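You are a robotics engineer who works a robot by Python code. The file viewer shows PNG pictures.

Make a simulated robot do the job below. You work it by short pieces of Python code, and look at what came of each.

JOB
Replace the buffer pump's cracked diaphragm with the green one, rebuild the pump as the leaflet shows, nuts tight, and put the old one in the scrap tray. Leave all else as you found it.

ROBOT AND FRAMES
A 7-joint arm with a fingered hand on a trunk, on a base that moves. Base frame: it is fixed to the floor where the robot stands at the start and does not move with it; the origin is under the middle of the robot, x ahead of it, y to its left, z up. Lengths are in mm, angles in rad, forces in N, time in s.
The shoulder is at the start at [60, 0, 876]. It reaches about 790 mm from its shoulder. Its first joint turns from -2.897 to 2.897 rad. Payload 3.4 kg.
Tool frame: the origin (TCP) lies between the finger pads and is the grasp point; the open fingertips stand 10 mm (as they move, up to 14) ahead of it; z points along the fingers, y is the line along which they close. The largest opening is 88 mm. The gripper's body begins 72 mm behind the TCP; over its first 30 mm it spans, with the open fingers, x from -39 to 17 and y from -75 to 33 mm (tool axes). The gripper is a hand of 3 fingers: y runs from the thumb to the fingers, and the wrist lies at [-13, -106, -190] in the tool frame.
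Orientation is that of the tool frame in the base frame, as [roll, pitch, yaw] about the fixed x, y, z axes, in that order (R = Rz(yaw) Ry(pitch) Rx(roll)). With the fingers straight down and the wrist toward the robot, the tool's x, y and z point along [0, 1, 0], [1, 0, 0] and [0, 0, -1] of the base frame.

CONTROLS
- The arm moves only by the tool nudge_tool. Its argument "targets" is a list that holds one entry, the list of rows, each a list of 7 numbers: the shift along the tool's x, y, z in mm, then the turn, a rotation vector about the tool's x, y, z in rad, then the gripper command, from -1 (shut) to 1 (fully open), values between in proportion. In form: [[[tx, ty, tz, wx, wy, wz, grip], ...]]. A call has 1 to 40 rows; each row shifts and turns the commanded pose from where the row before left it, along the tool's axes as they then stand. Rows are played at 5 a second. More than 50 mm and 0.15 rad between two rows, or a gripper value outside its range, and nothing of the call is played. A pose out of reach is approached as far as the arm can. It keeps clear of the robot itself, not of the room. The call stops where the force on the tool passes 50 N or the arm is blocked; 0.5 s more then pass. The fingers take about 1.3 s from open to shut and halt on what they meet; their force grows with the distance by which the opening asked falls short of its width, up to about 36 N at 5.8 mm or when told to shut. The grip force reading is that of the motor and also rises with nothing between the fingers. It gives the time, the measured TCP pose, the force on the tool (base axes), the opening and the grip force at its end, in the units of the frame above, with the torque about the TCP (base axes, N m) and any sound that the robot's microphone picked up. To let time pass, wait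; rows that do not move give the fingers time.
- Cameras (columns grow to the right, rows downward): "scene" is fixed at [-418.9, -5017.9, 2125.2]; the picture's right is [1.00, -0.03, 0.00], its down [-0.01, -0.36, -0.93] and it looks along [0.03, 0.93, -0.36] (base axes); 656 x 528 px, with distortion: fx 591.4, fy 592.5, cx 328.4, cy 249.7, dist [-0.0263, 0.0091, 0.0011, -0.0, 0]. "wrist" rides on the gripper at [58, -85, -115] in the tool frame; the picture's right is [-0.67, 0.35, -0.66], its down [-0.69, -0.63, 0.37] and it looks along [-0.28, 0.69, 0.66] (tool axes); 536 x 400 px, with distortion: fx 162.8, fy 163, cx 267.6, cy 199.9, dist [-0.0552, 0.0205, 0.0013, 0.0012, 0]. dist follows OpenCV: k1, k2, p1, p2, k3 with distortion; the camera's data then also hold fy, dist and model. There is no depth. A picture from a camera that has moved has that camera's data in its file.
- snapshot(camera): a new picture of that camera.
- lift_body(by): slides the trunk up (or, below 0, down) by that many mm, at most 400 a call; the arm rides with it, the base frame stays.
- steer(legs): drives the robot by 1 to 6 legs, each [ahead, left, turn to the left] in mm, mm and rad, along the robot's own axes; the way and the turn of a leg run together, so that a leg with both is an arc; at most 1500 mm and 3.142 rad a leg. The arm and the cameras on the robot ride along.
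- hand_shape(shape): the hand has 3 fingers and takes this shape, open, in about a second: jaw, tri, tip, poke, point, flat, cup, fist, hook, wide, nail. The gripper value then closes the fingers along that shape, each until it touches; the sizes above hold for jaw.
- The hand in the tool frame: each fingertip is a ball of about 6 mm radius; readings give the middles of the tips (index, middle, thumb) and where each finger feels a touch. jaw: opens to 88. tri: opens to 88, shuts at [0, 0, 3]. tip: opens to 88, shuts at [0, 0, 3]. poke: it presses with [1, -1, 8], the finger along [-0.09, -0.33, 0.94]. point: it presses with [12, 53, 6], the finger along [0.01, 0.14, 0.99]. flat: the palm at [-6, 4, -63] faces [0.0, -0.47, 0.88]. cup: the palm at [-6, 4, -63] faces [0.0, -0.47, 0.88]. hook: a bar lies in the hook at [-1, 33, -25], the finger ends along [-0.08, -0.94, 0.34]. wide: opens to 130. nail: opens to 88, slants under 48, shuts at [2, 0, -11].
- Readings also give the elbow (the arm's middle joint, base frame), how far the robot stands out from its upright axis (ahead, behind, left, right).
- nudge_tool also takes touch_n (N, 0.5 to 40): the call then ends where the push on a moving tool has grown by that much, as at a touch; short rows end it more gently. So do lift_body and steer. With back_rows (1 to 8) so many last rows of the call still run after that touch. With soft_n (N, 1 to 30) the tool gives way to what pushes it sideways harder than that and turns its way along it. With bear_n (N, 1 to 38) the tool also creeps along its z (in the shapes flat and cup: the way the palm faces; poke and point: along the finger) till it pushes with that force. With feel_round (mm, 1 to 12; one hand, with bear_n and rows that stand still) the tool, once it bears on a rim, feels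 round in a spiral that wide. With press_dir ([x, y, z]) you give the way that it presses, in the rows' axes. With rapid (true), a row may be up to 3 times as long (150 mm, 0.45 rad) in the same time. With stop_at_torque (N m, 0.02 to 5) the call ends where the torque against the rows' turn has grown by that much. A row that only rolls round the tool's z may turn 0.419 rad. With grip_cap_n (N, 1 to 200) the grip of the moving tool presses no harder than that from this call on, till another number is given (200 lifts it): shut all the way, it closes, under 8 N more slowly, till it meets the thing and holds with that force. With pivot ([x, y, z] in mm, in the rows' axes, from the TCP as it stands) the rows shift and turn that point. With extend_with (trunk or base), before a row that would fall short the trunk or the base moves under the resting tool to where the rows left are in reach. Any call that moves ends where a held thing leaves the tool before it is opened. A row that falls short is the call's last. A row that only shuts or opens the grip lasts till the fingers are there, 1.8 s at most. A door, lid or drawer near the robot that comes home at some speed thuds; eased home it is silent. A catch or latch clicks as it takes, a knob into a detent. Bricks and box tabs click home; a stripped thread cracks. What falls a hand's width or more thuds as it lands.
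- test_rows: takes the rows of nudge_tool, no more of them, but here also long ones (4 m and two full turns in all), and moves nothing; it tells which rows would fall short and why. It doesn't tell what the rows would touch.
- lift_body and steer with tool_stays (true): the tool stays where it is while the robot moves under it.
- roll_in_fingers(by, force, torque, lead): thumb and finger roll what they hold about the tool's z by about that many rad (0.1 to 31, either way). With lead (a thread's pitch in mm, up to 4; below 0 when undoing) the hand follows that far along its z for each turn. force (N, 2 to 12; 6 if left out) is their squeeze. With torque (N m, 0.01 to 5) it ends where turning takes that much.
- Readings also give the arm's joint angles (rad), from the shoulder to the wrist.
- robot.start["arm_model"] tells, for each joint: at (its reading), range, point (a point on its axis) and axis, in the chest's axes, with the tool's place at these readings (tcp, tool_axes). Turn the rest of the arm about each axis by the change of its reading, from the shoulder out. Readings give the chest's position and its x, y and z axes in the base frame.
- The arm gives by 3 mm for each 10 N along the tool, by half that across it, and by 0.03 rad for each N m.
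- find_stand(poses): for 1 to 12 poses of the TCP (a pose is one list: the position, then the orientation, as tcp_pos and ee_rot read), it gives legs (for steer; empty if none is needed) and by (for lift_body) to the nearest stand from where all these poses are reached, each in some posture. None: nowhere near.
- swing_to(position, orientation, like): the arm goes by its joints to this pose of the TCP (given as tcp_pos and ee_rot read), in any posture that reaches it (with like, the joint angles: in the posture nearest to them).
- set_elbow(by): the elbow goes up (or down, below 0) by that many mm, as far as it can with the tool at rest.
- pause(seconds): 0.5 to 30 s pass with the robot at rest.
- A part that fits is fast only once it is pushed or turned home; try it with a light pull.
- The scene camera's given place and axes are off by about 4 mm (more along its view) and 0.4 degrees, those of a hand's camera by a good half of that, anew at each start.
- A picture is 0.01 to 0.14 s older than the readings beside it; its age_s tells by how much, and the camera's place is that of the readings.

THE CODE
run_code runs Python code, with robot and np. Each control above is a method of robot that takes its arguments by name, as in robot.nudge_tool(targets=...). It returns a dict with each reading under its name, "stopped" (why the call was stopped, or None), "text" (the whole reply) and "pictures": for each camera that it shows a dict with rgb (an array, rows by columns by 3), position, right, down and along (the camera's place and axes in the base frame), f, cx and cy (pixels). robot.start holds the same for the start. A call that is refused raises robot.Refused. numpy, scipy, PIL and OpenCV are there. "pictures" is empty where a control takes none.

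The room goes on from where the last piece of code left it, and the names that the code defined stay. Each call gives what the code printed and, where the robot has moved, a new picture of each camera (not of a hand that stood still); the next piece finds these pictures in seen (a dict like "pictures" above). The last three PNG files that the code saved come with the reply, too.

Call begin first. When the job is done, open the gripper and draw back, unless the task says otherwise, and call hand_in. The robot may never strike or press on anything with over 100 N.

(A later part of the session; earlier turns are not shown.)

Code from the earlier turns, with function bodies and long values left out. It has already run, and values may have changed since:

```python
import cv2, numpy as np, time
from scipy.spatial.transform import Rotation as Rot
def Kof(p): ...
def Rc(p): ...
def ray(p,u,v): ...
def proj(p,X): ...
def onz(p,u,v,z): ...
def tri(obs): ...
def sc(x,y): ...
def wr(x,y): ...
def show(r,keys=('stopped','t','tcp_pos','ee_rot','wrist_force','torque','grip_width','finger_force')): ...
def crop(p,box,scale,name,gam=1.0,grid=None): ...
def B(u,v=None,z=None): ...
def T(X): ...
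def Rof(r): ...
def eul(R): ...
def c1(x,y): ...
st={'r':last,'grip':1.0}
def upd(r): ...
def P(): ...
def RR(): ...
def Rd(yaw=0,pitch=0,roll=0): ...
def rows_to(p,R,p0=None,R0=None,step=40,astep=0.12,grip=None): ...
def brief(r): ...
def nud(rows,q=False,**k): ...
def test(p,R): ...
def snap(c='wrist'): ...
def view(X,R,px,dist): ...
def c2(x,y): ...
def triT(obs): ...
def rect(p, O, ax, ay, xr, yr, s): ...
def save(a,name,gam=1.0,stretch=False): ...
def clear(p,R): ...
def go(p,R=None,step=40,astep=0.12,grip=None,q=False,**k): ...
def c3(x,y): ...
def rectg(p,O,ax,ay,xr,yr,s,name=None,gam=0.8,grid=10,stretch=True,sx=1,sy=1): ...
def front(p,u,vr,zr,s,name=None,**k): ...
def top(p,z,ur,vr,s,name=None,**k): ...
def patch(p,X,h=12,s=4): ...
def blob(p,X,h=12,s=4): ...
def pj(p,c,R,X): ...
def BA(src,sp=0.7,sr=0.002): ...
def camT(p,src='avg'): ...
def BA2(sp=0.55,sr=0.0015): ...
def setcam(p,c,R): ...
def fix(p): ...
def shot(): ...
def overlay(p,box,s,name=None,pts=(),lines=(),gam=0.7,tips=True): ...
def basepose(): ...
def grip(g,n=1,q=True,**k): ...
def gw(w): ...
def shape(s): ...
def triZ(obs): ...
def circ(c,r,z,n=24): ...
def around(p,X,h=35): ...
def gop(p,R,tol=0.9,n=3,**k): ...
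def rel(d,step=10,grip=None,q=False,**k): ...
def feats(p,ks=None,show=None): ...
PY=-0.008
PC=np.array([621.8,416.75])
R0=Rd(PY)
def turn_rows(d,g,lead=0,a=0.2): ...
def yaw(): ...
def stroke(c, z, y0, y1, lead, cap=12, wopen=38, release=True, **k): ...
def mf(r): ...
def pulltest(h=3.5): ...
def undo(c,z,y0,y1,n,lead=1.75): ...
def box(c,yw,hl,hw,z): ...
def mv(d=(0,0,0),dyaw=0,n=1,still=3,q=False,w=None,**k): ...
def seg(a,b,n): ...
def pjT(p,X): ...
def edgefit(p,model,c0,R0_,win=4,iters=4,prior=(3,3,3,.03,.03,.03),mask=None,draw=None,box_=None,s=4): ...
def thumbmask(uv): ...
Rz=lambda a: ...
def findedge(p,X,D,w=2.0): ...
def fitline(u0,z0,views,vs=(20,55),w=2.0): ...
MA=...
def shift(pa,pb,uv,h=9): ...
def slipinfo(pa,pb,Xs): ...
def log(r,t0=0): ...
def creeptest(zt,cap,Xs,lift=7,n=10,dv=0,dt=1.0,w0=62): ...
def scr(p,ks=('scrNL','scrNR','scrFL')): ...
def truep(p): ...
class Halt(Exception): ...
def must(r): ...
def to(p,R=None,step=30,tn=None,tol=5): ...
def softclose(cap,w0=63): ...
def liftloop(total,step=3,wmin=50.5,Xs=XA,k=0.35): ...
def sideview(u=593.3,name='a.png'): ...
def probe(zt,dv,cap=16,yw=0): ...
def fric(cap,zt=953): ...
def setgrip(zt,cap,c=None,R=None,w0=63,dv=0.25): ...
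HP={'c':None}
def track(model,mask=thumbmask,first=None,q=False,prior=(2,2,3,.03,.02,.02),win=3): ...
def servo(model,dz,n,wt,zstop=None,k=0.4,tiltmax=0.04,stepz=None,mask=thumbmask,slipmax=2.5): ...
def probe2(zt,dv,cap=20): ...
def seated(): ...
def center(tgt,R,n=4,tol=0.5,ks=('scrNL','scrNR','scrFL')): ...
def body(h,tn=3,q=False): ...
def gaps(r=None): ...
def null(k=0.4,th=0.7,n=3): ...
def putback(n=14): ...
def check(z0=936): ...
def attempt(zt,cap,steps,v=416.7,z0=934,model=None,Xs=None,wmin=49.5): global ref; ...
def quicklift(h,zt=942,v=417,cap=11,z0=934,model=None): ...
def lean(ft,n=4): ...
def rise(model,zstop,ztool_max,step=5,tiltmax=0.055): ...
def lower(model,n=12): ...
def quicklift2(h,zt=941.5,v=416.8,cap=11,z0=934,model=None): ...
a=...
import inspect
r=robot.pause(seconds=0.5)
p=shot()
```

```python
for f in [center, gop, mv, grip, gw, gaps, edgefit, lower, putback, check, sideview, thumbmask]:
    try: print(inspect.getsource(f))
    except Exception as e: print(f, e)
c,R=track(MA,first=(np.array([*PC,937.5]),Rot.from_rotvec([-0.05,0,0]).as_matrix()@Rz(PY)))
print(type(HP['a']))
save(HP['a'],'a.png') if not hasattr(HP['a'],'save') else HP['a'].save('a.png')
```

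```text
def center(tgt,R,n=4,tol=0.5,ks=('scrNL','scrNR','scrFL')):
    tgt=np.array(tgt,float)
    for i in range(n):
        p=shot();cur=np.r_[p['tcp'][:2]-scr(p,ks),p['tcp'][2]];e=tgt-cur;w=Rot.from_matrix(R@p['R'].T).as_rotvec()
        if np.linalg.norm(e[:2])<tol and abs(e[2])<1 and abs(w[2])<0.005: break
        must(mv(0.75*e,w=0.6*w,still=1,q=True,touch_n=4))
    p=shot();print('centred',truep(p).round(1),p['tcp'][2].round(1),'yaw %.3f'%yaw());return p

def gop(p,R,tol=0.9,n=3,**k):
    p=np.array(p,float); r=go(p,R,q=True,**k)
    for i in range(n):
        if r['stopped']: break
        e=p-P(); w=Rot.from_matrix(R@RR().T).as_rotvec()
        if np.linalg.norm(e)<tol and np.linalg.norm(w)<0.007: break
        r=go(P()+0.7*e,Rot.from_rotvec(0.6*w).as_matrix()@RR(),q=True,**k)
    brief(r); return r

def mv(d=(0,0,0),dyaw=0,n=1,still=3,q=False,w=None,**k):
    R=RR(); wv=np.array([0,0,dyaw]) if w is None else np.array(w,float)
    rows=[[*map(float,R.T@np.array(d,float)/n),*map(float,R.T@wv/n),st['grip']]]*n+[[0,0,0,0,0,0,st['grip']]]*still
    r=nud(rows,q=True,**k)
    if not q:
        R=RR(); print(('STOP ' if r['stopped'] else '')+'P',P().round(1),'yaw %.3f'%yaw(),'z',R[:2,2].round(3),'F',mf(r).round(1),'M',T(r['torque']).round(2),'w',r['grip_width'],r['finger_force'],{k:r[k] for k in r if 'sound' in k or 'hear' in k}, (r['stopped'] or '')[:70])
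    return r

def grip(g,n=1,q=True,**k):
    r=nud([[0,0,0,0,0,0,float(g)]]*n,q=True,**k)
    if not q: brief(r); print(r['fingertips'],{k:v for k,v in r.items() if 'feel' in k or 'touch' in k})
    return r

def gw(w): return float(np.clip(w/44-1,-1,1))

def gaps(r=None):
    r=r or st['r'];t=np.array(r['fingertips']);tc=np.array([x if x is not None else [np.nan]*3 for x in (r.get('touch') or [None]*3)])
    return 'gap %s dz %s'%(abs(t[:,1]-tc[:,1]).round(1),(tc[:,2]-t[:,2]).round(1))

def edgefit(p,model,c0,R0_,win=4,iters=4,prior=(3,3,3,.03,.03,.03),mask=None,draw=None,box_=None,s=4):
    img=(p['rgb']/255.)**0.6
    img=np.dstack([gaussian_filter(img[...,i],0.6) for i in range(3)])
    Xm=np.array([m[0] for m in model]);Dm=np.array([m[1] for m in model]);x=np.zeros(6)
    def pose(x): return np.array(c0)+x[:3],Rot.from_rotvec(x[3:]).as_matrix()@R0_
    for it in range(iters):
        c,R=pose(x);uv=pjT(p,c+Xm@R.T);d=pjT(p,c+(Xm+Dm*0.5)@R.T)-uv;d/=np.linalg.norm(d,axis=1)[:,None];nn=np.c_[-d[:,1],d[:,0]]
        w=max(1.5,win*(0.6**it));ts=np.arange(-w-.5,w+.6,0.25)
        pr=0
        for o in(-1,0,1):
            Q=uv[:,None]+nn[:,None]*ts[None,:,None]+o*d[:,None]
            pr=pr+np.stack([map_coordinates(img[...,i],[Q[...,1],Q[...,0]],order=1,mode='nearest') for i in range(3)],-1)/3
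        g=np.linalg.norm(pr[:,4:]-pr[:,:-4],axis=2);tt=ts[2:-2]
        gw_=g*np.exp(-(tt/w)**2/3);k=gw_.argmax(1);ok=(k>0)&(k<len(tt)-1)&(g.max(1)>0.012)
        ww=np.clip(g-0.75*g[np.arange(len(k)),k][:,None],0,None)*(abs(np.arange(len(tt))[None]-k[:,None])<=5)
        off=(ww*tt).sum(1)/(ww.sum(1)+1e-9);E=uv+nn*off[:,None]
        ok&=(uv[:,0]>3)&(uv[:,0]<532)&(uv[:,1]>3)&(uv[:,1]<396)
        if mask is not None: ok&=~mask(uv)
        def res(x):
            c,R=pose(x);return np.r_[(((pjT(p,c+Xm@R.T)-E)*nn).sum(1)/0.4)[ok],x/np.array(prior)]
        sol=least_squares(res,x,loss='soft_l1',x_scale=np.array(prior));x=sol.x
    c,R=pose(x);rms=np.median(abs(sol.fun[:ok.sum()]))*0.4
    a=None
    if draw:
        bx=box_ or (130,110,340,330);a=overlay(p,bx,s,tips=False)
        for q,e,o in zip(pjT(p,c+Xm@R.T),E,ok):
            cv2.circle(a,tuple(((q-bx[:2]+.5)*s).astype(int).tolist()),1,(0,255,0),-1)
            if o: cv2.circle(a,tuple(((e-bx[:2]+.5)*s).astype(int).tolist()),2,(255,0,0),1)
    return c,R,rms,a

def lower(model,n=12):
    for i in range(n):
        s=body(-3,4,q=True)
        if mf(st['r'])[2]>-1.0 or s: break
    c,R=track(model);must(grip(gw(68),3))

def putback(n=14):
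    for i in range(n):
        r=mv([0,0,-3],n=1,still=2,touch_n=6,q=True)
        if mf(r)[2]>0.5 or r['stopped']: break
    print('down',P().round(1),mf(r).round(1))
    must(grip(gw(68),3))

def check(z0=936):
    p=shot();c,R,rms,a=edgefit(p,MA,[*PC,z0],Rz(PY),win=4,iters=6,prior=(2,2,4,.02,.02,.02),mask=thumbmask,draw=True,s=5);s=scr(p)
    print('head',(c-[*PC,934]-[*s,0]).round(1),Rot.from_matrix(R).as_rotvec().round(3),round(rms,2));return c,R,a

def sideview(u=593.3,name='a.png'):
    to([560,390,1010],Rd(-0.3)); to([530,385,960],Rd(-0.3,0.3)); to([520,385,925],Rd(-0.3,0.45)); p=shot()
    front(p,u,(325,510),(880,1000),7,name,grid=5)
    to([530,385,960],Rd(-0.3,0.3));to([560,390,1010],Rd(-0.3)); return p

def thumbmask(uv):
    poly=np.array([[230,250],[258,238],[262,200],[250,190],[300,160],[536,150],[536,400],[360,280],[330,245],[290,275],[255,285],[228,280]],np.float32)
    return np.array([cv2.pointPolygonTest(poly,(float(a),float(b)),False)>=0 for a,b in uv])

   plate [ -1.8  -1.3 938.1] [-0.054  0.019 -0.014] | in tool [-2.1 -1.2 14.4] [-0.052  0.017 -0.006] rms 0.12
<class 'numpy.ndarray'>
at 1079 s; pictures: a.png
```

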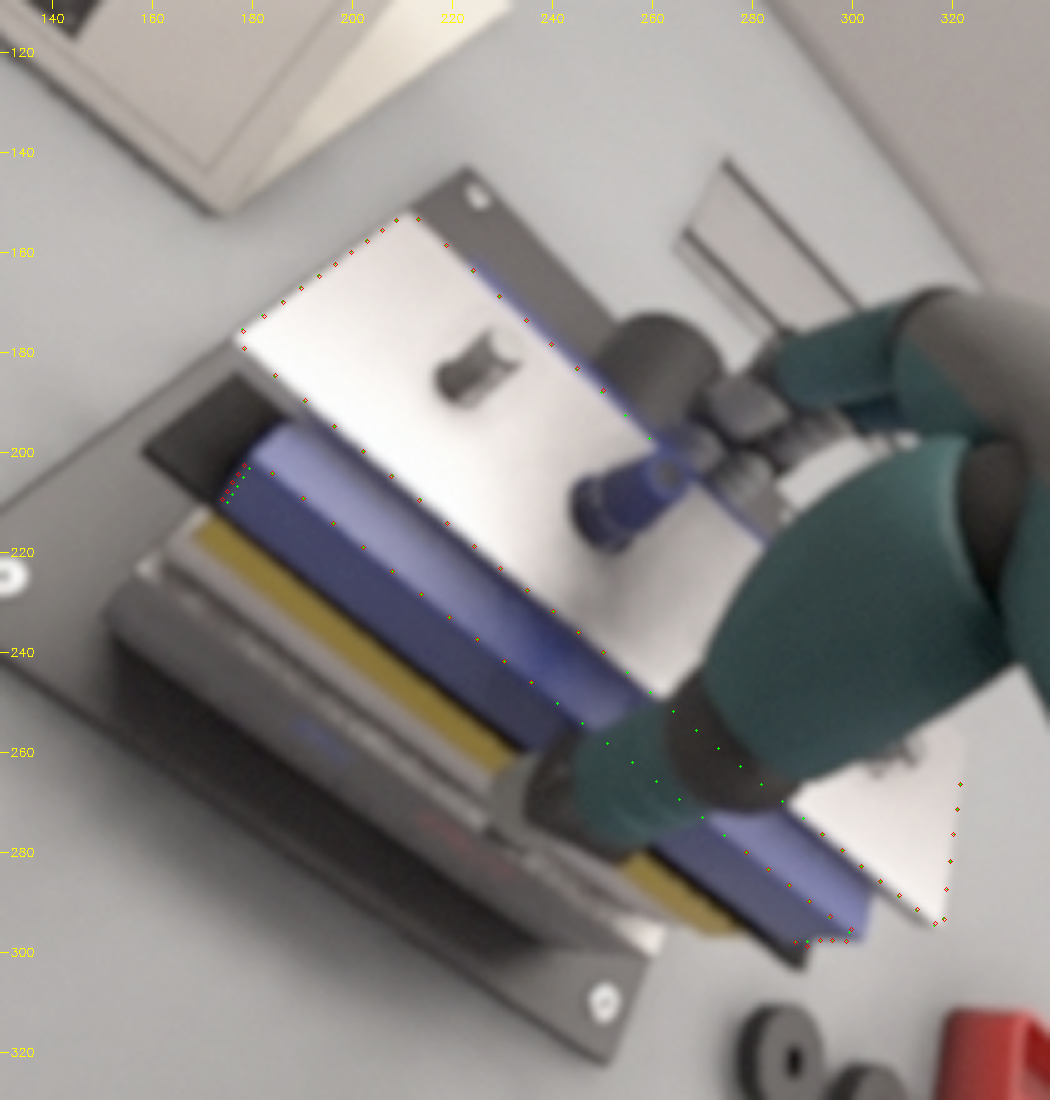

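```python
Rt=Rot.from_rotvec([-0.035,0,0]).as_matrix()@R0
center([PC[0],417.2,942.5],Rt)
softclose(9)
print(gaps())
c,R=track(MA,first=(np.array([*PC,937.5]),Rot.from_rotvec([-0.05,0,0]).as_matrix()@Rz(PY)))
null()
s=body(4,6);track(MA);print(gaps())
save(HP['a'],'a.png')
```

```text
centred [621.7 416.8] 943.0 yaw -0.005
t 1084.2 F [0.4 0.1 0. ] w 51.5 9.0 [[7.3, 31.7, 3.8], [-7.4, 31.4, 3.0], [0.3, -32.5, 3.0]] [[7.1, 29.0, 3.0], [-7.2, 28.6, 2.9], [0.1, -28.4, 2.5]]
gap [2.7 2.8 4.1] dz [-0.8 -0.1 -0.5]
   plate [ -1.6  -0.6 937.2] [-0.056  0.017 -0.014] | in tool [-0.8 -1.2  5.5] [-0.028  0.016 -0.009] rms 0.11
P [621.5 416.8 946. ] F [-0.4  0.7 -3.3] M [0.01 0.02 0.02] w 46.6 8.4 
   plate [ -0.7  -1.1 939. ] [-0.053  0.015 -0.013] | in tool [-1.6 -0.9  6.7] [-0.026  0.013 -0.008] rms 0.12
gap [0.1 0.7 0.7] dz [-0.6 -0.3 -1.1]
at 1086 s; pictures: scene, wrist, a.png
```

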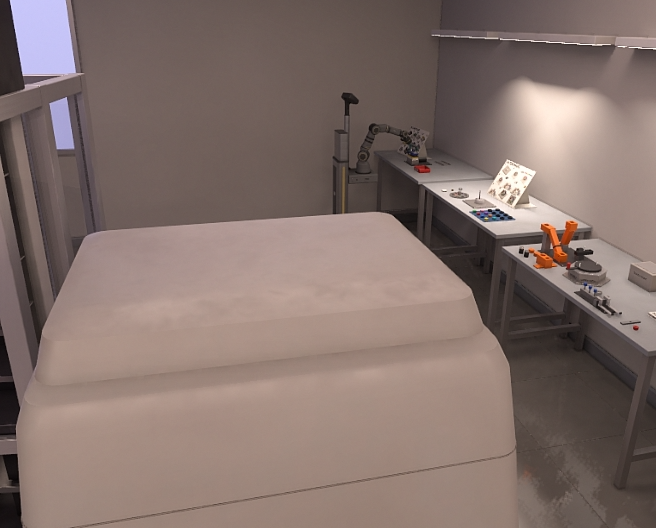

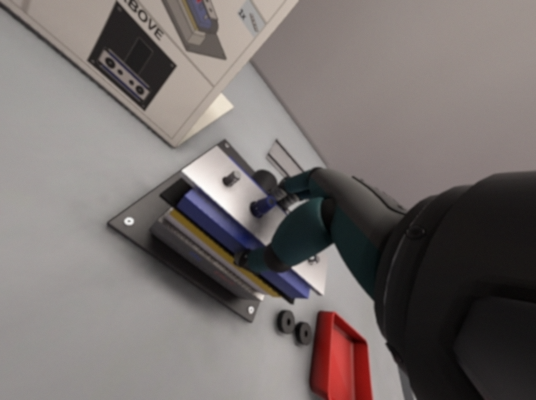

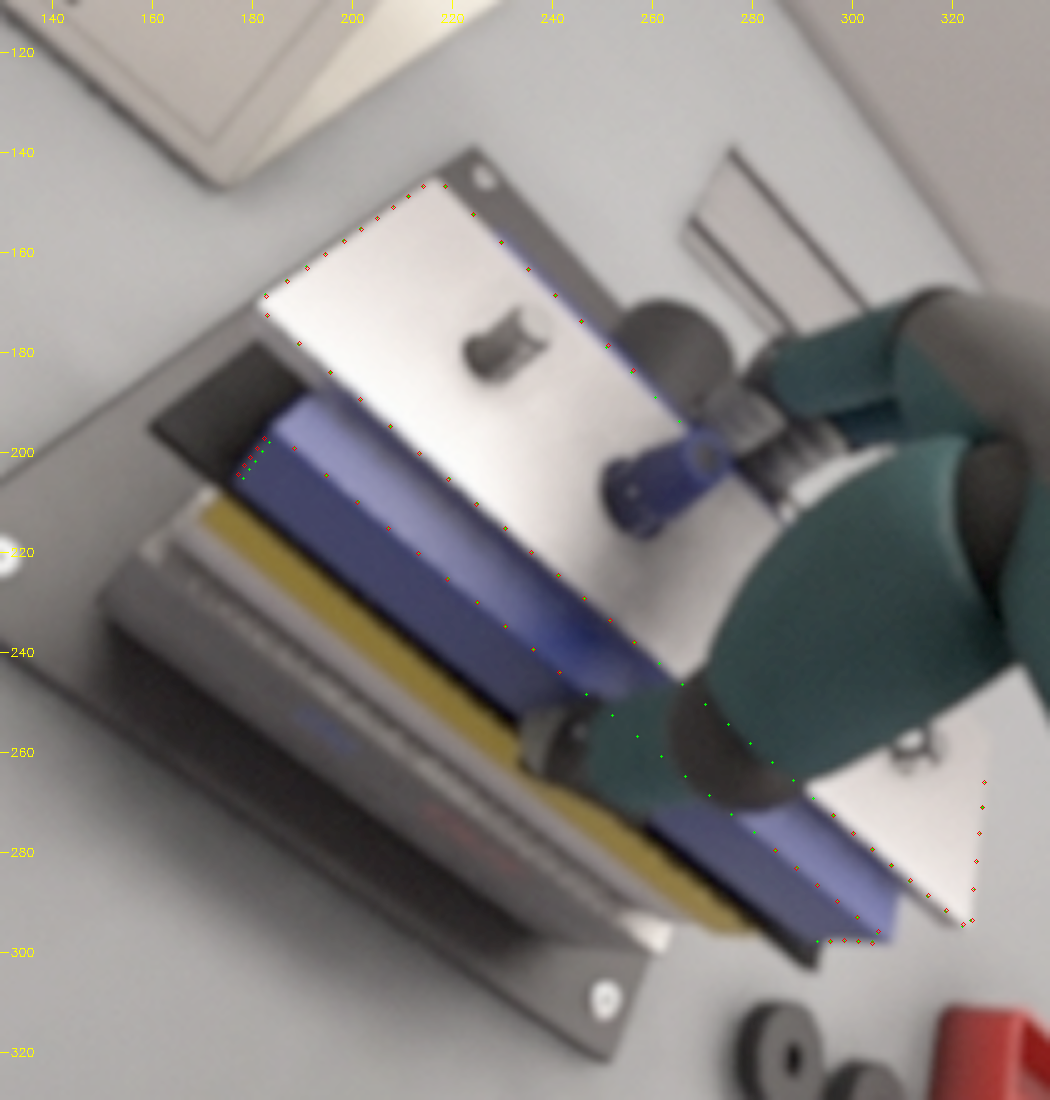

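```python
mv([0,0,2],w=[0.04,0,0],n=2,still=2);track(MA)
null()
s=body(5,4);track(MA);print(gaps())
save(HP['a'],'a.png')
```

```text
P [621.9 416.8 948.9] yaw -0.010 z [-0.001  0.008] F [ 1.6  2.  -3.1] M [ 0.02 -0.    0.  ] w 46.5 9.0 {} 
   plate [ -0.5  -0.4 938.9] [ 0.015  0.023 -0.023] | in tool [-0.9 -0.8 10. ] [ 0.007  0.022 -0.015] rms 0.11
P [621.9 416.8 948.8] yaw -0.010 z [-0.001  0.007] F [ 1.5  1.9 -2.4] M [-0.02  0.01 -0.02] w 46.2 9.0 {} 
P [622.3 418.7 948.8] yaw -0.010 z [-0.001  0.008] F [ 0.2  0.5 -3. ] M [-0.01 -0.02 -0.01] w 46.2 8.5 {} 
P [622.6 418.4 955. ] F [-0.2  0.6 -2.6] M [ 0.03 -0.04  0.01] w 45.9 8.8 
   plate [ -0.8   0.7 944.4] [ 0.035  0.026 -0.028] | in tool [-0.8 -1.1 10.2] [ 0.027  0.025 -0.019] rms 0.13
gap [0.9 1.5 1.7] dz [ 0.5  3.1 -0.2]
at 1090 s; pictures: scene, wrist, a.png
```

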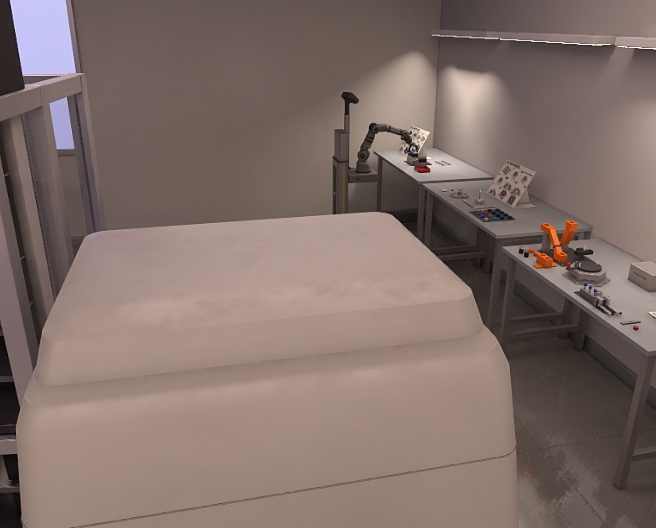

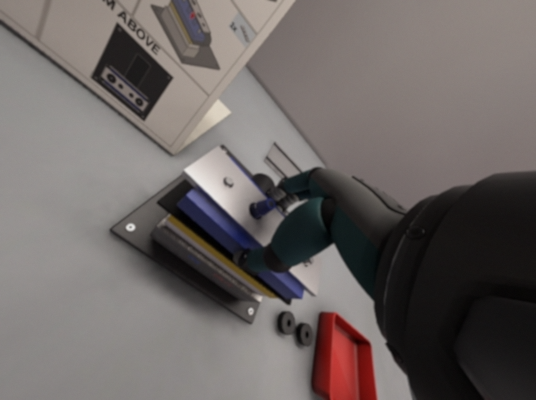

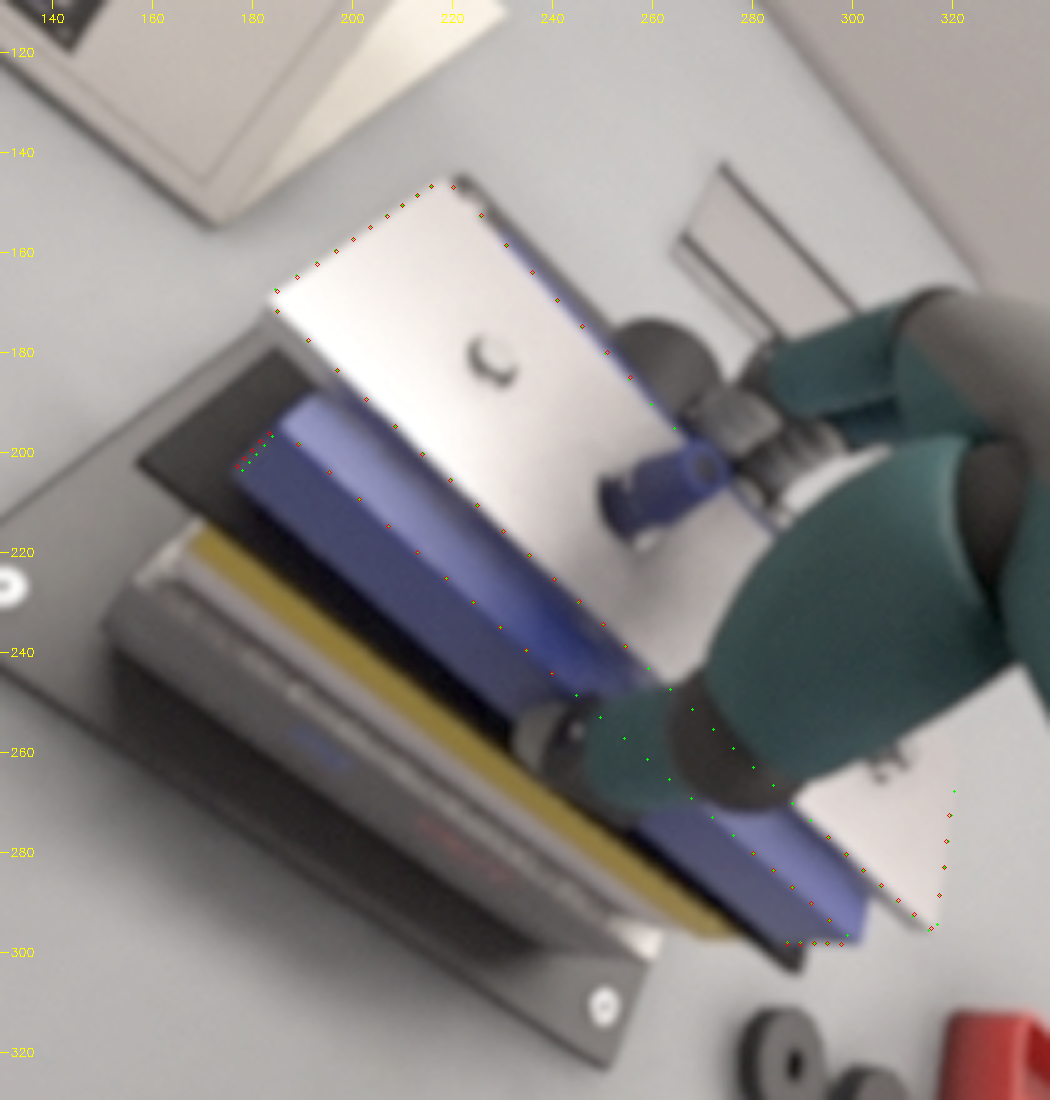

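```python
print(rise(MA,968,14.5,step=6,tiltmax=0.06));print(gaps())
save(HP['a'],'a.png')
```

```text
P [622.9 418.8 960.7] F [ 0.4  1.2 -2.1] M [0.03 0.03 0.03] w 46.4 8.6 
   plate [  0.8   0.9 948.5] [ 0.047  0.014 -0.032] | in tool [-1.3 -0.7 12.3] [ 0.038  0.015 -0.023] rms 0.14
P [622.9 418.7 960.7] yaw -0.010 z [-0.001  0.008] F [ 0.6  1.3 -1.4] M [ 0.01 -0.01  0.03] w 46.4 8.1 {} 
P [623.1 418.9 958.9] yaw -0.010 z [-0.001  0.008] F [-0.1  0.9 -1.7] M [-0.02  0.02  0.04] w 46.4 9.1 {} 
P [622.1 419.9 964.4] F [-0.3 -0.3 -3.6] M [-0.02  0.   -0.05] w 46.1 9.2 
   plate [ -0.4   1.  950.5] [ 0.049  0.014 -0.027] | in tool [-2.  -0.7 14.5] [ 0.042  0.014 -0.018] rms 0.13
slipped
gap [0.6 0.1 0.2] dz [0.9 2.  1.2]
at 1095 s; pictures: scene, wrist, a.png
```

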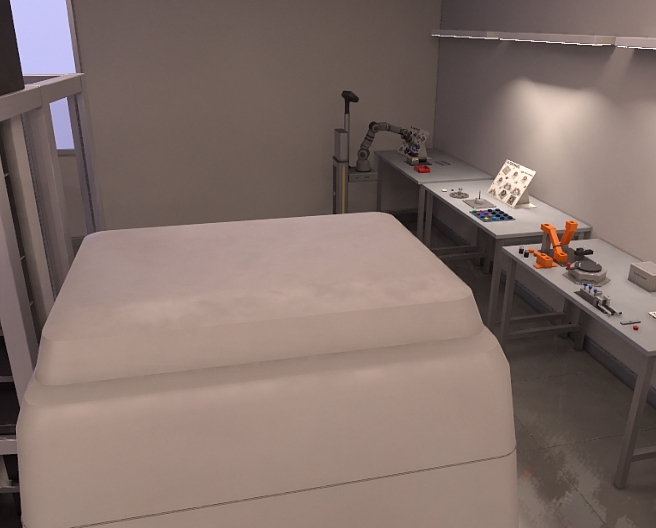

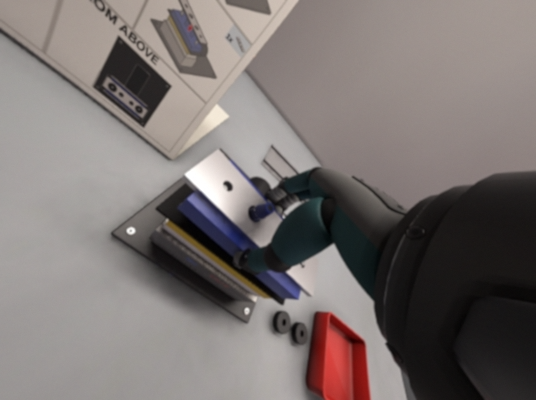

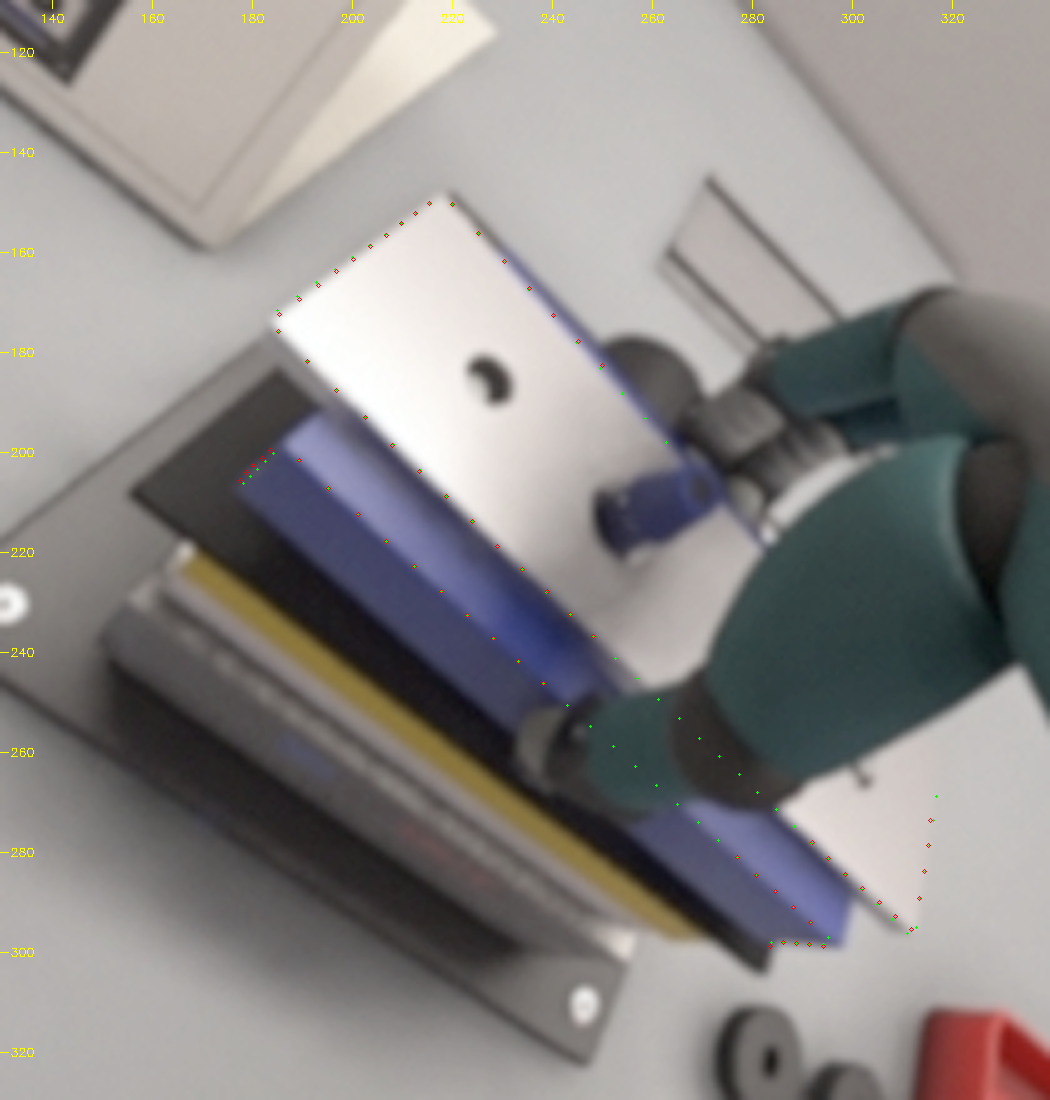

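```python
for i in range(6):
    s=body(-3,4)
    c,R=track(MA)
    if mf(st['r'])[2]>0.3 or s: break
save(HP['a'],'a.png')
```

```text
P [621.8 418.4 963.8] F [ 0.1  1.4 -2.4] M [-0.01  0.    0.04] w 46.1 9.2 
   plate [ -0.7   0.6 949.4] [ 0.053  0.017 -0.024] | in tool [-1.8 -0.8 14.2] [ 0.045  0.014 -0.015] rms 0.12
P [622.  418.7 959.7] F [ 0.8  1.1 -3. ] M [ 0.02 -0.04 -0.01] w 46.1 10.1 
   plate [ -0.4   0.7 944.4] [ 0.052  0.023 -0.028] | in tool [-1.6 -0.8 15.1] [ 0.044  0.021 -0.019] rms 0.24
P [622.4 420.5 956.2] F [ 0.2  1.5 -3.4] M [ 0.01  0.01 -0.03] w 46.0 9.4 
   plate [ -0.7   1.4 940.4] [ 0.05   0.013 -0.027] | in tool [-1.8 -0.8 16.1] [ 0.042  0.013 -0.019] rms 0.23
P [621.6 418.5 954.2] F [ 0.5  0.7 -2.3] M [-0.03  0.04 -0.03] w 46.0 9.0 
   plate [ -0.9  -0.2 937. ] [ 0.013  0.012 -0.027] | in tool [-2.2 -0.5 17. ] [ 0.006  0.01  -0.018] rms 0.30
P [622.5 419.3 951.5] F [ 0.7  0.8 -0.9] M [ 0.02 -0.02 -0.02] w 46.0 9.0 
   plate [  0.1  -0.6 934.3] [-0.027  0.01  -0.028] | in tool [-3.1 -0.6 17.3] [-0.035  0.011 -0.02 ] rms 0.36
STOP P [621.9 419.  951.3] F [0.4 0.5 0.2] M [ 0.01 -0.03 -0.02] w 45.9 8.4 the force on the tool changed by as much as was as
   plate [  0.   -1.1 933.4] [-0.031  0.007 -0.034] | in tool [-4.2 -0.4 17.9] [-0.039  0.008 -0.025] rms 0.31
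at 1104 s; pictures: scene, wrist, a.png
```

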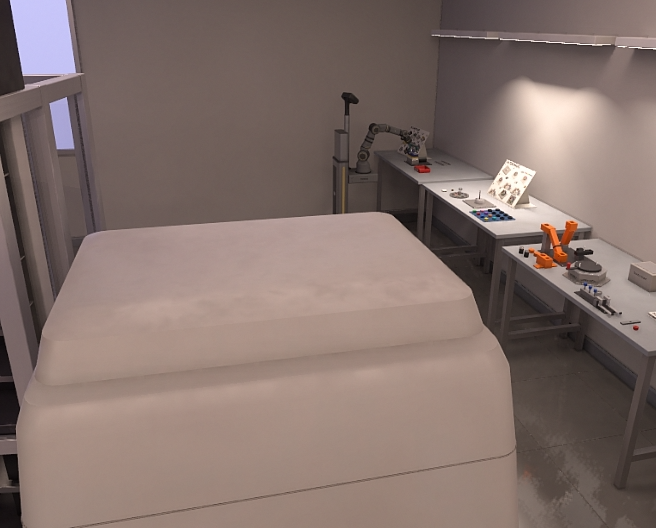

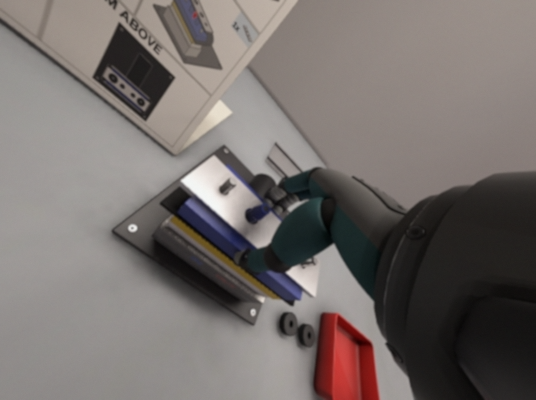

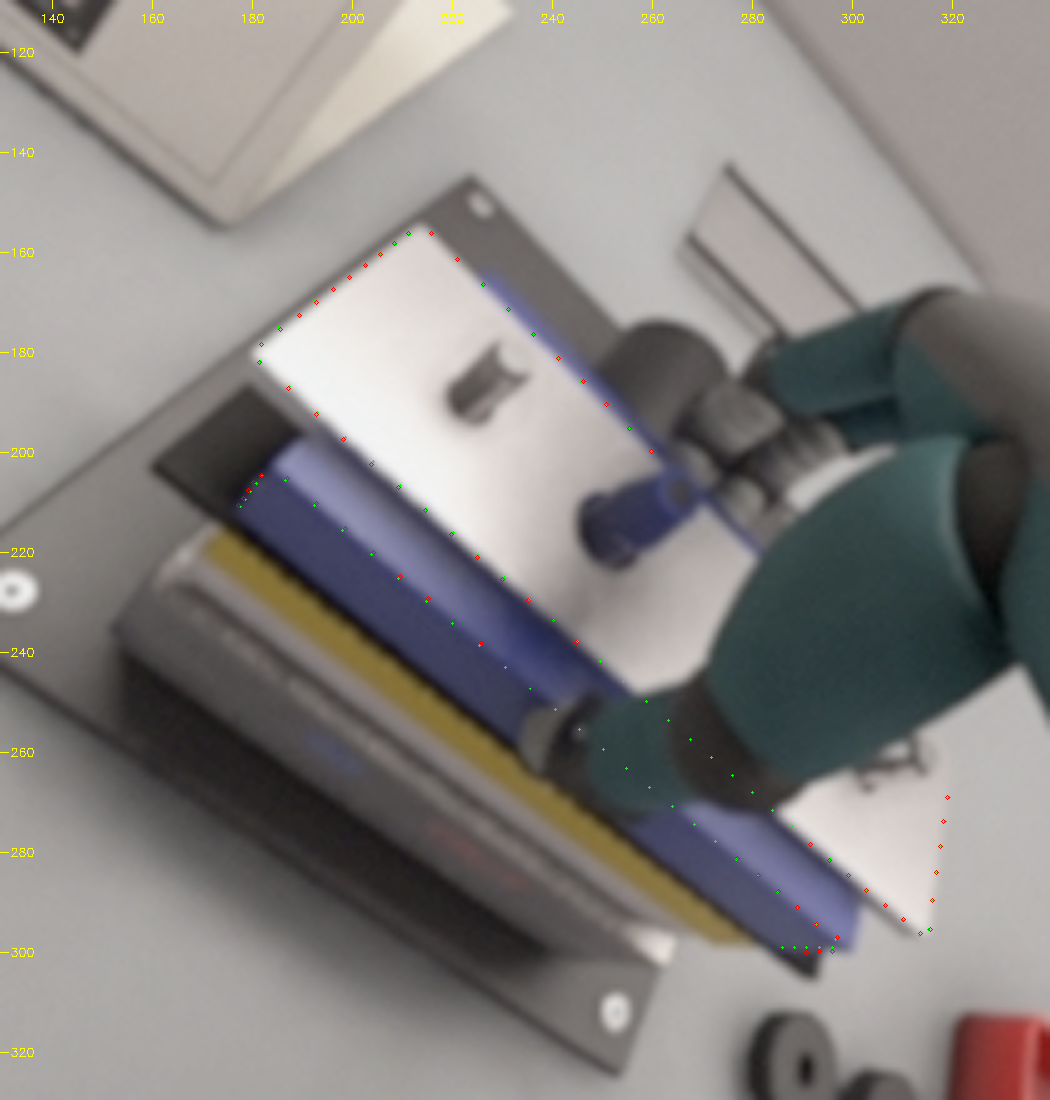

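```python
must(grip(gw(68),4))
c,R,a=check(936)
c,R,a=check(938)
save(a,'a.png')
print(robot.start['arm_model'].keys() if isinstance(robot.start['arm_model'],dict) else type(robot.start['arm_model']))
print(st['r'].keys())
```

```text
head [ 0.2  0.1 -0.1] [-0.028  0.008 -0.032] 0.3
head [ 0.2  0.  -0.1] [-0.028  0.009 -0.032] 0.3
dict_keys(['at', 'range', 'point', 'axis', 'slides', 'tcp', 'tool_axes'])
dict_keys(['stopped', 'text', 't', 'tcp_pos', 'ee_rot', 'wrist_force', 'mean force', 'torque', 'grip_width', 'finger_force', 'shape', 'fingertips', 'joint angles', 'elbow', "joints allow a turn about the tool's z of", 'trunk travel left (down, up)', 'robot x, y, heading', 'stands out', 'chest position', 'chest axes', 'stops so far', 'pictures'])
at 1106 s; pictures: scene, wrist, a.png
```

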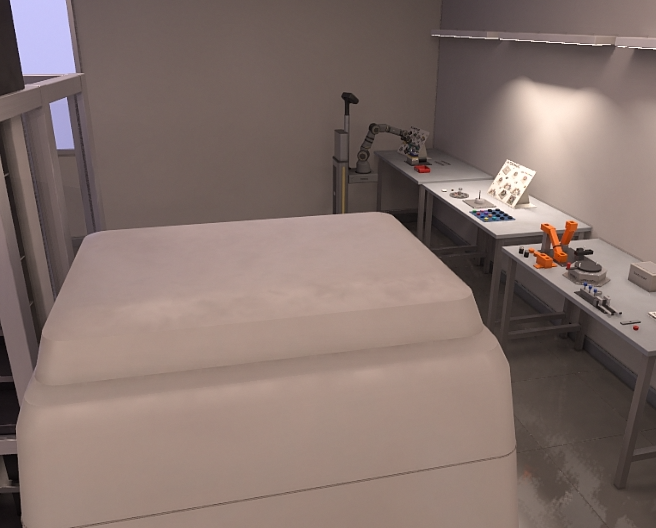

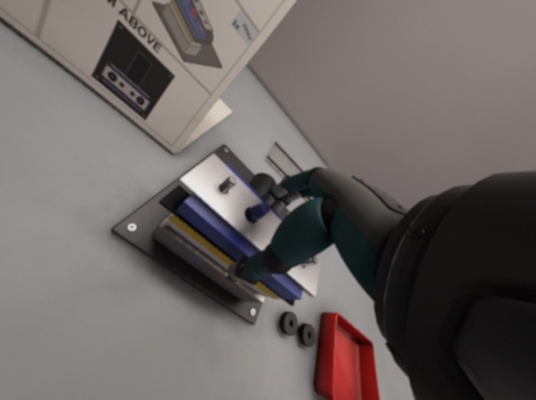

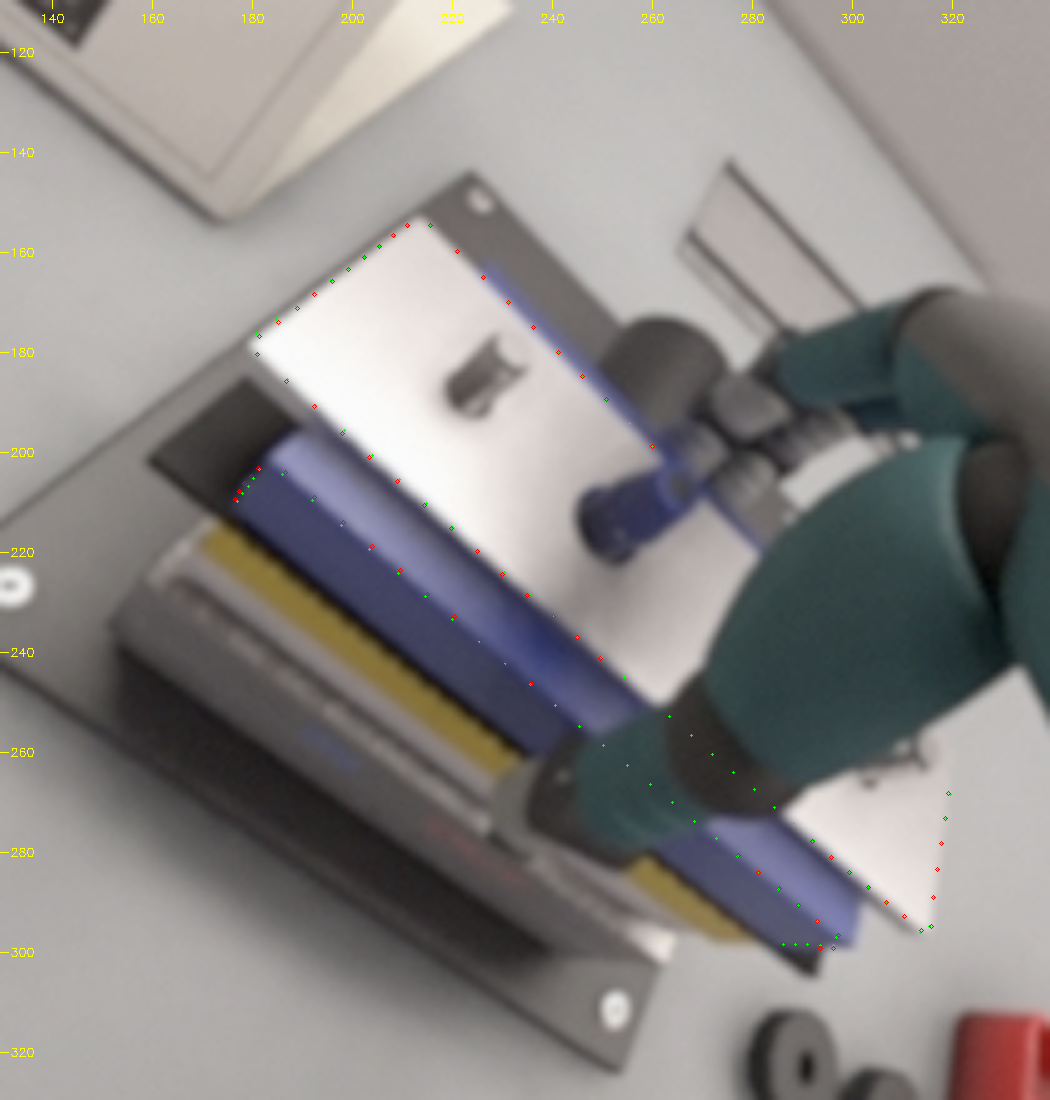

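```python
t0=st['r']['t'];p0=P()
r=upd(robot.lift_body(by=55.));print(r['t']-t0,P()-p0,r['stopped'],r['trunk travel left (down, up)'])
t0=r['t'];p0=P()
r=upd(robot.lift_body(by=-25.));print(r['t']-t0,P()-p0,r['stopped'])
t0=r['t'];p0=P()
r=upd(robot.lift_body(by=55.,touch_n=6));print(r['t']-t0,P()-p0,r['stopped'])
t0=r['t'];p0=P()
r=upd(robot.lift_body(by=-55.));print(r['t']-t0,P()-p0,r['stopped'],P())
print(len(MA),MA[:3])
```

```text
1.5 [-0.112  0.433 55.2  ] None [-488.0, 102.0]
1.0 [ -0.691  -0.364 -25.6  ] None
4.400000000000091 [ 1.459  0.609 55.6  ] None
1.2999999999999545 [  0.26  -1.18 -55.8 ] None [623.367 418.65  980.5  ]
90 [(array([-20.3,  76. ,  26. ]), array([ 0., -1.,  0.])), (array([-20.3  ,  70.759,  26.   ]), array([ 0., -1.,  0.])), (array([-20.3  ,  65.517,  26.   ]), array([ 0., -1.,  0.]))]
at 1114 s; pictures: scene, wrist
```

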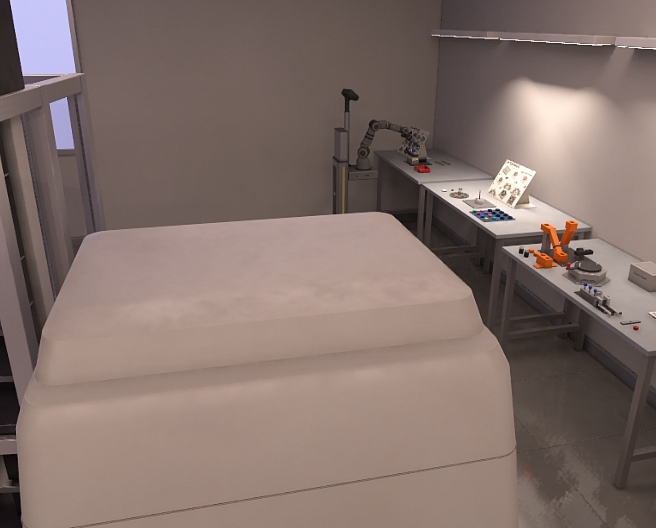

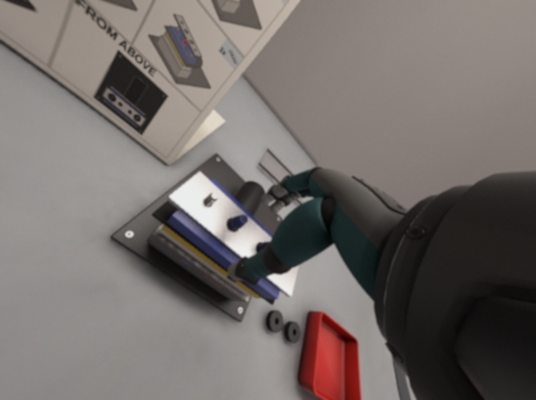

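```python
def fitin(p,model,c,R,win=5,prior=(2,2,5,.04,.02,.02)):
    c,R,rms,a=edgefit(p,model,c,R,win=win,iters=7,prior=prior,mask=thumbmask,draw=True,s=5)
    return c,R,p['R'].T@(c-p['tcp']),rms,a
def trial(zt,cap,h=14,v=416.8,slow=True,model=None,z0=934):
    model=model or MA
    center([PC[0],v,zt],R0)
    if slow: softclose(cap)
    else: must(grip(-1,5,grip_cap_n=cap))
    g0=gaps();w0=st['r']['grip_width'];p0=shot()
    r=upd(robot.lift_body(by=float(h)));p1=shot();r1=r;g1=gaps()
    r=upd(robot.lift_body(by=-float(h)+3));f2=T(r['wrist_force'])
    must(grip(gw(68),4))
    c0,Ra,t0,rms0,a0=fitin(p0,model,np.array([*PC,z0]),Rz(PY))
    best=min([fitin(p1,model,p1['tcp']+p1['R']@(t0+[0,0,s]),Ra) for s in (0,4,8,12)],key=lambda x:x[3])
    c1,Rb,t1,rms1,a1=best
    print('cap',cap,'w',w0,'->',r1['grip_width'],r1['finger_force'],'F',T(r1['wrist_force']).round(1),r1['stopped'],'| in tool',t0.round(1),'->',t1.round(1),'rot',Rot.from_matrix(Rb@Ra.T).as_rotvec().round(3),'rms %.2f %.2f'%(rms0,rms1),'Fdown',f2.round(1))
    print('   ',g0,g1)
    return a1
to([PC[0],416.8,960],R0)
a=trial(942,9);save(a,'a.png')
a=trial(942,20);save(a,'b.png')
a=trial(942,36);save(a,'c.png')
```

```text
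at [621.1 419.3 960.3] yaw -0.009 w 68.2 0.1 F [ 0.4  0.  -0.3]
centred [620.6 416.8] 943.1 yaw -0.009
t 1121.2 F [ 0.8 -0.4  0.2] w 51.5 9.0 [[7.5, 33.7, 3.7], [-7.6, 32.9, 2.6], [-0.1, -31.8, 2.4]] [[7.5, 29.9, 3.4], [-7.6, 30.1, 3.0], [0.3, -28.0, 2.3]]
cap 9 w 51.5 -> 48.4 9.0 F [ 0.7 -0.  -2.6] None | in tool [-0.2  0.3  8.3] -> [ 0.2  0.  10.4] rot [0.024 0.011 0.011] rms 0.36 0.15 Fdown [0.5 2.2 1.4]
    gap [3.8 2.8 3.8] dz [-0.3  0.4 -0.1] gap [0.  1.3 2.7] dz [-1.1 -0.9  1.3]
centred [622.1 416.5] 941.0 yaw -0.010
t 1134.6 F [ 1.5 -1.2  3.4] w 41.8 20.0 [[7.1, 29.1, 3.5], [-7.3, 30.1, 2.7], [0.2, -29.6, 2.3]] [[7.0, 29.4, 2.8], [-6.9, 28.4, 3.8], [-0.8, -29.2, 2.0]]
cap 20 w 41.8 -> 41.3 20.4 F [ 2.  -4.1 -3.6] None | in tool [ 2.3 -0.8  8.9] -> [ 2.2 -0.8 10.9] rot [-0.009 -0.011 -0.001] rms 0.16 0.14 Fdown [ 1.1 -1.7  1.1]
    gap [0.3 1.7 0.4] dz [-0.7  1.1 -0.3] gap [1.6 0.  0.3] dz [0.2 1.3 0.7]
centred [621.6 416.8] 942.4 yaw -0.010
t 1149.8 F [ 0.2 -4.   1.8] w 36.9 35.9 [[8.6, 29.4, 2.8], [-8.2, 29.6, 3.3], [0.0, -28.0, 3.8]] [[7.5, 28.4, 3.3], [-8.4, 28.8, 4.7], [-0.1, -29.3, 2.9]]
cap 36 w 36.9 -> 36.7 36.2 F [ 0.2 -2.9 -4. ] None | in tool [ 3.1 -0.2  9.3] -> [ 3.   0.2 10.2] rot [ 0.003 -0.006  0.008] rms 0.23 0.13 Fdown [-0.1 -3.7  2.2]
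    gap [1.  0.8 1.3] dz [ 0.5  1.4 -0.9] gap [0.9 0.4 0.4] dz [-0.1  2.  -0.5]
at 1154 s; pictures: scene, wrist, a.png, b.png, c.png
```

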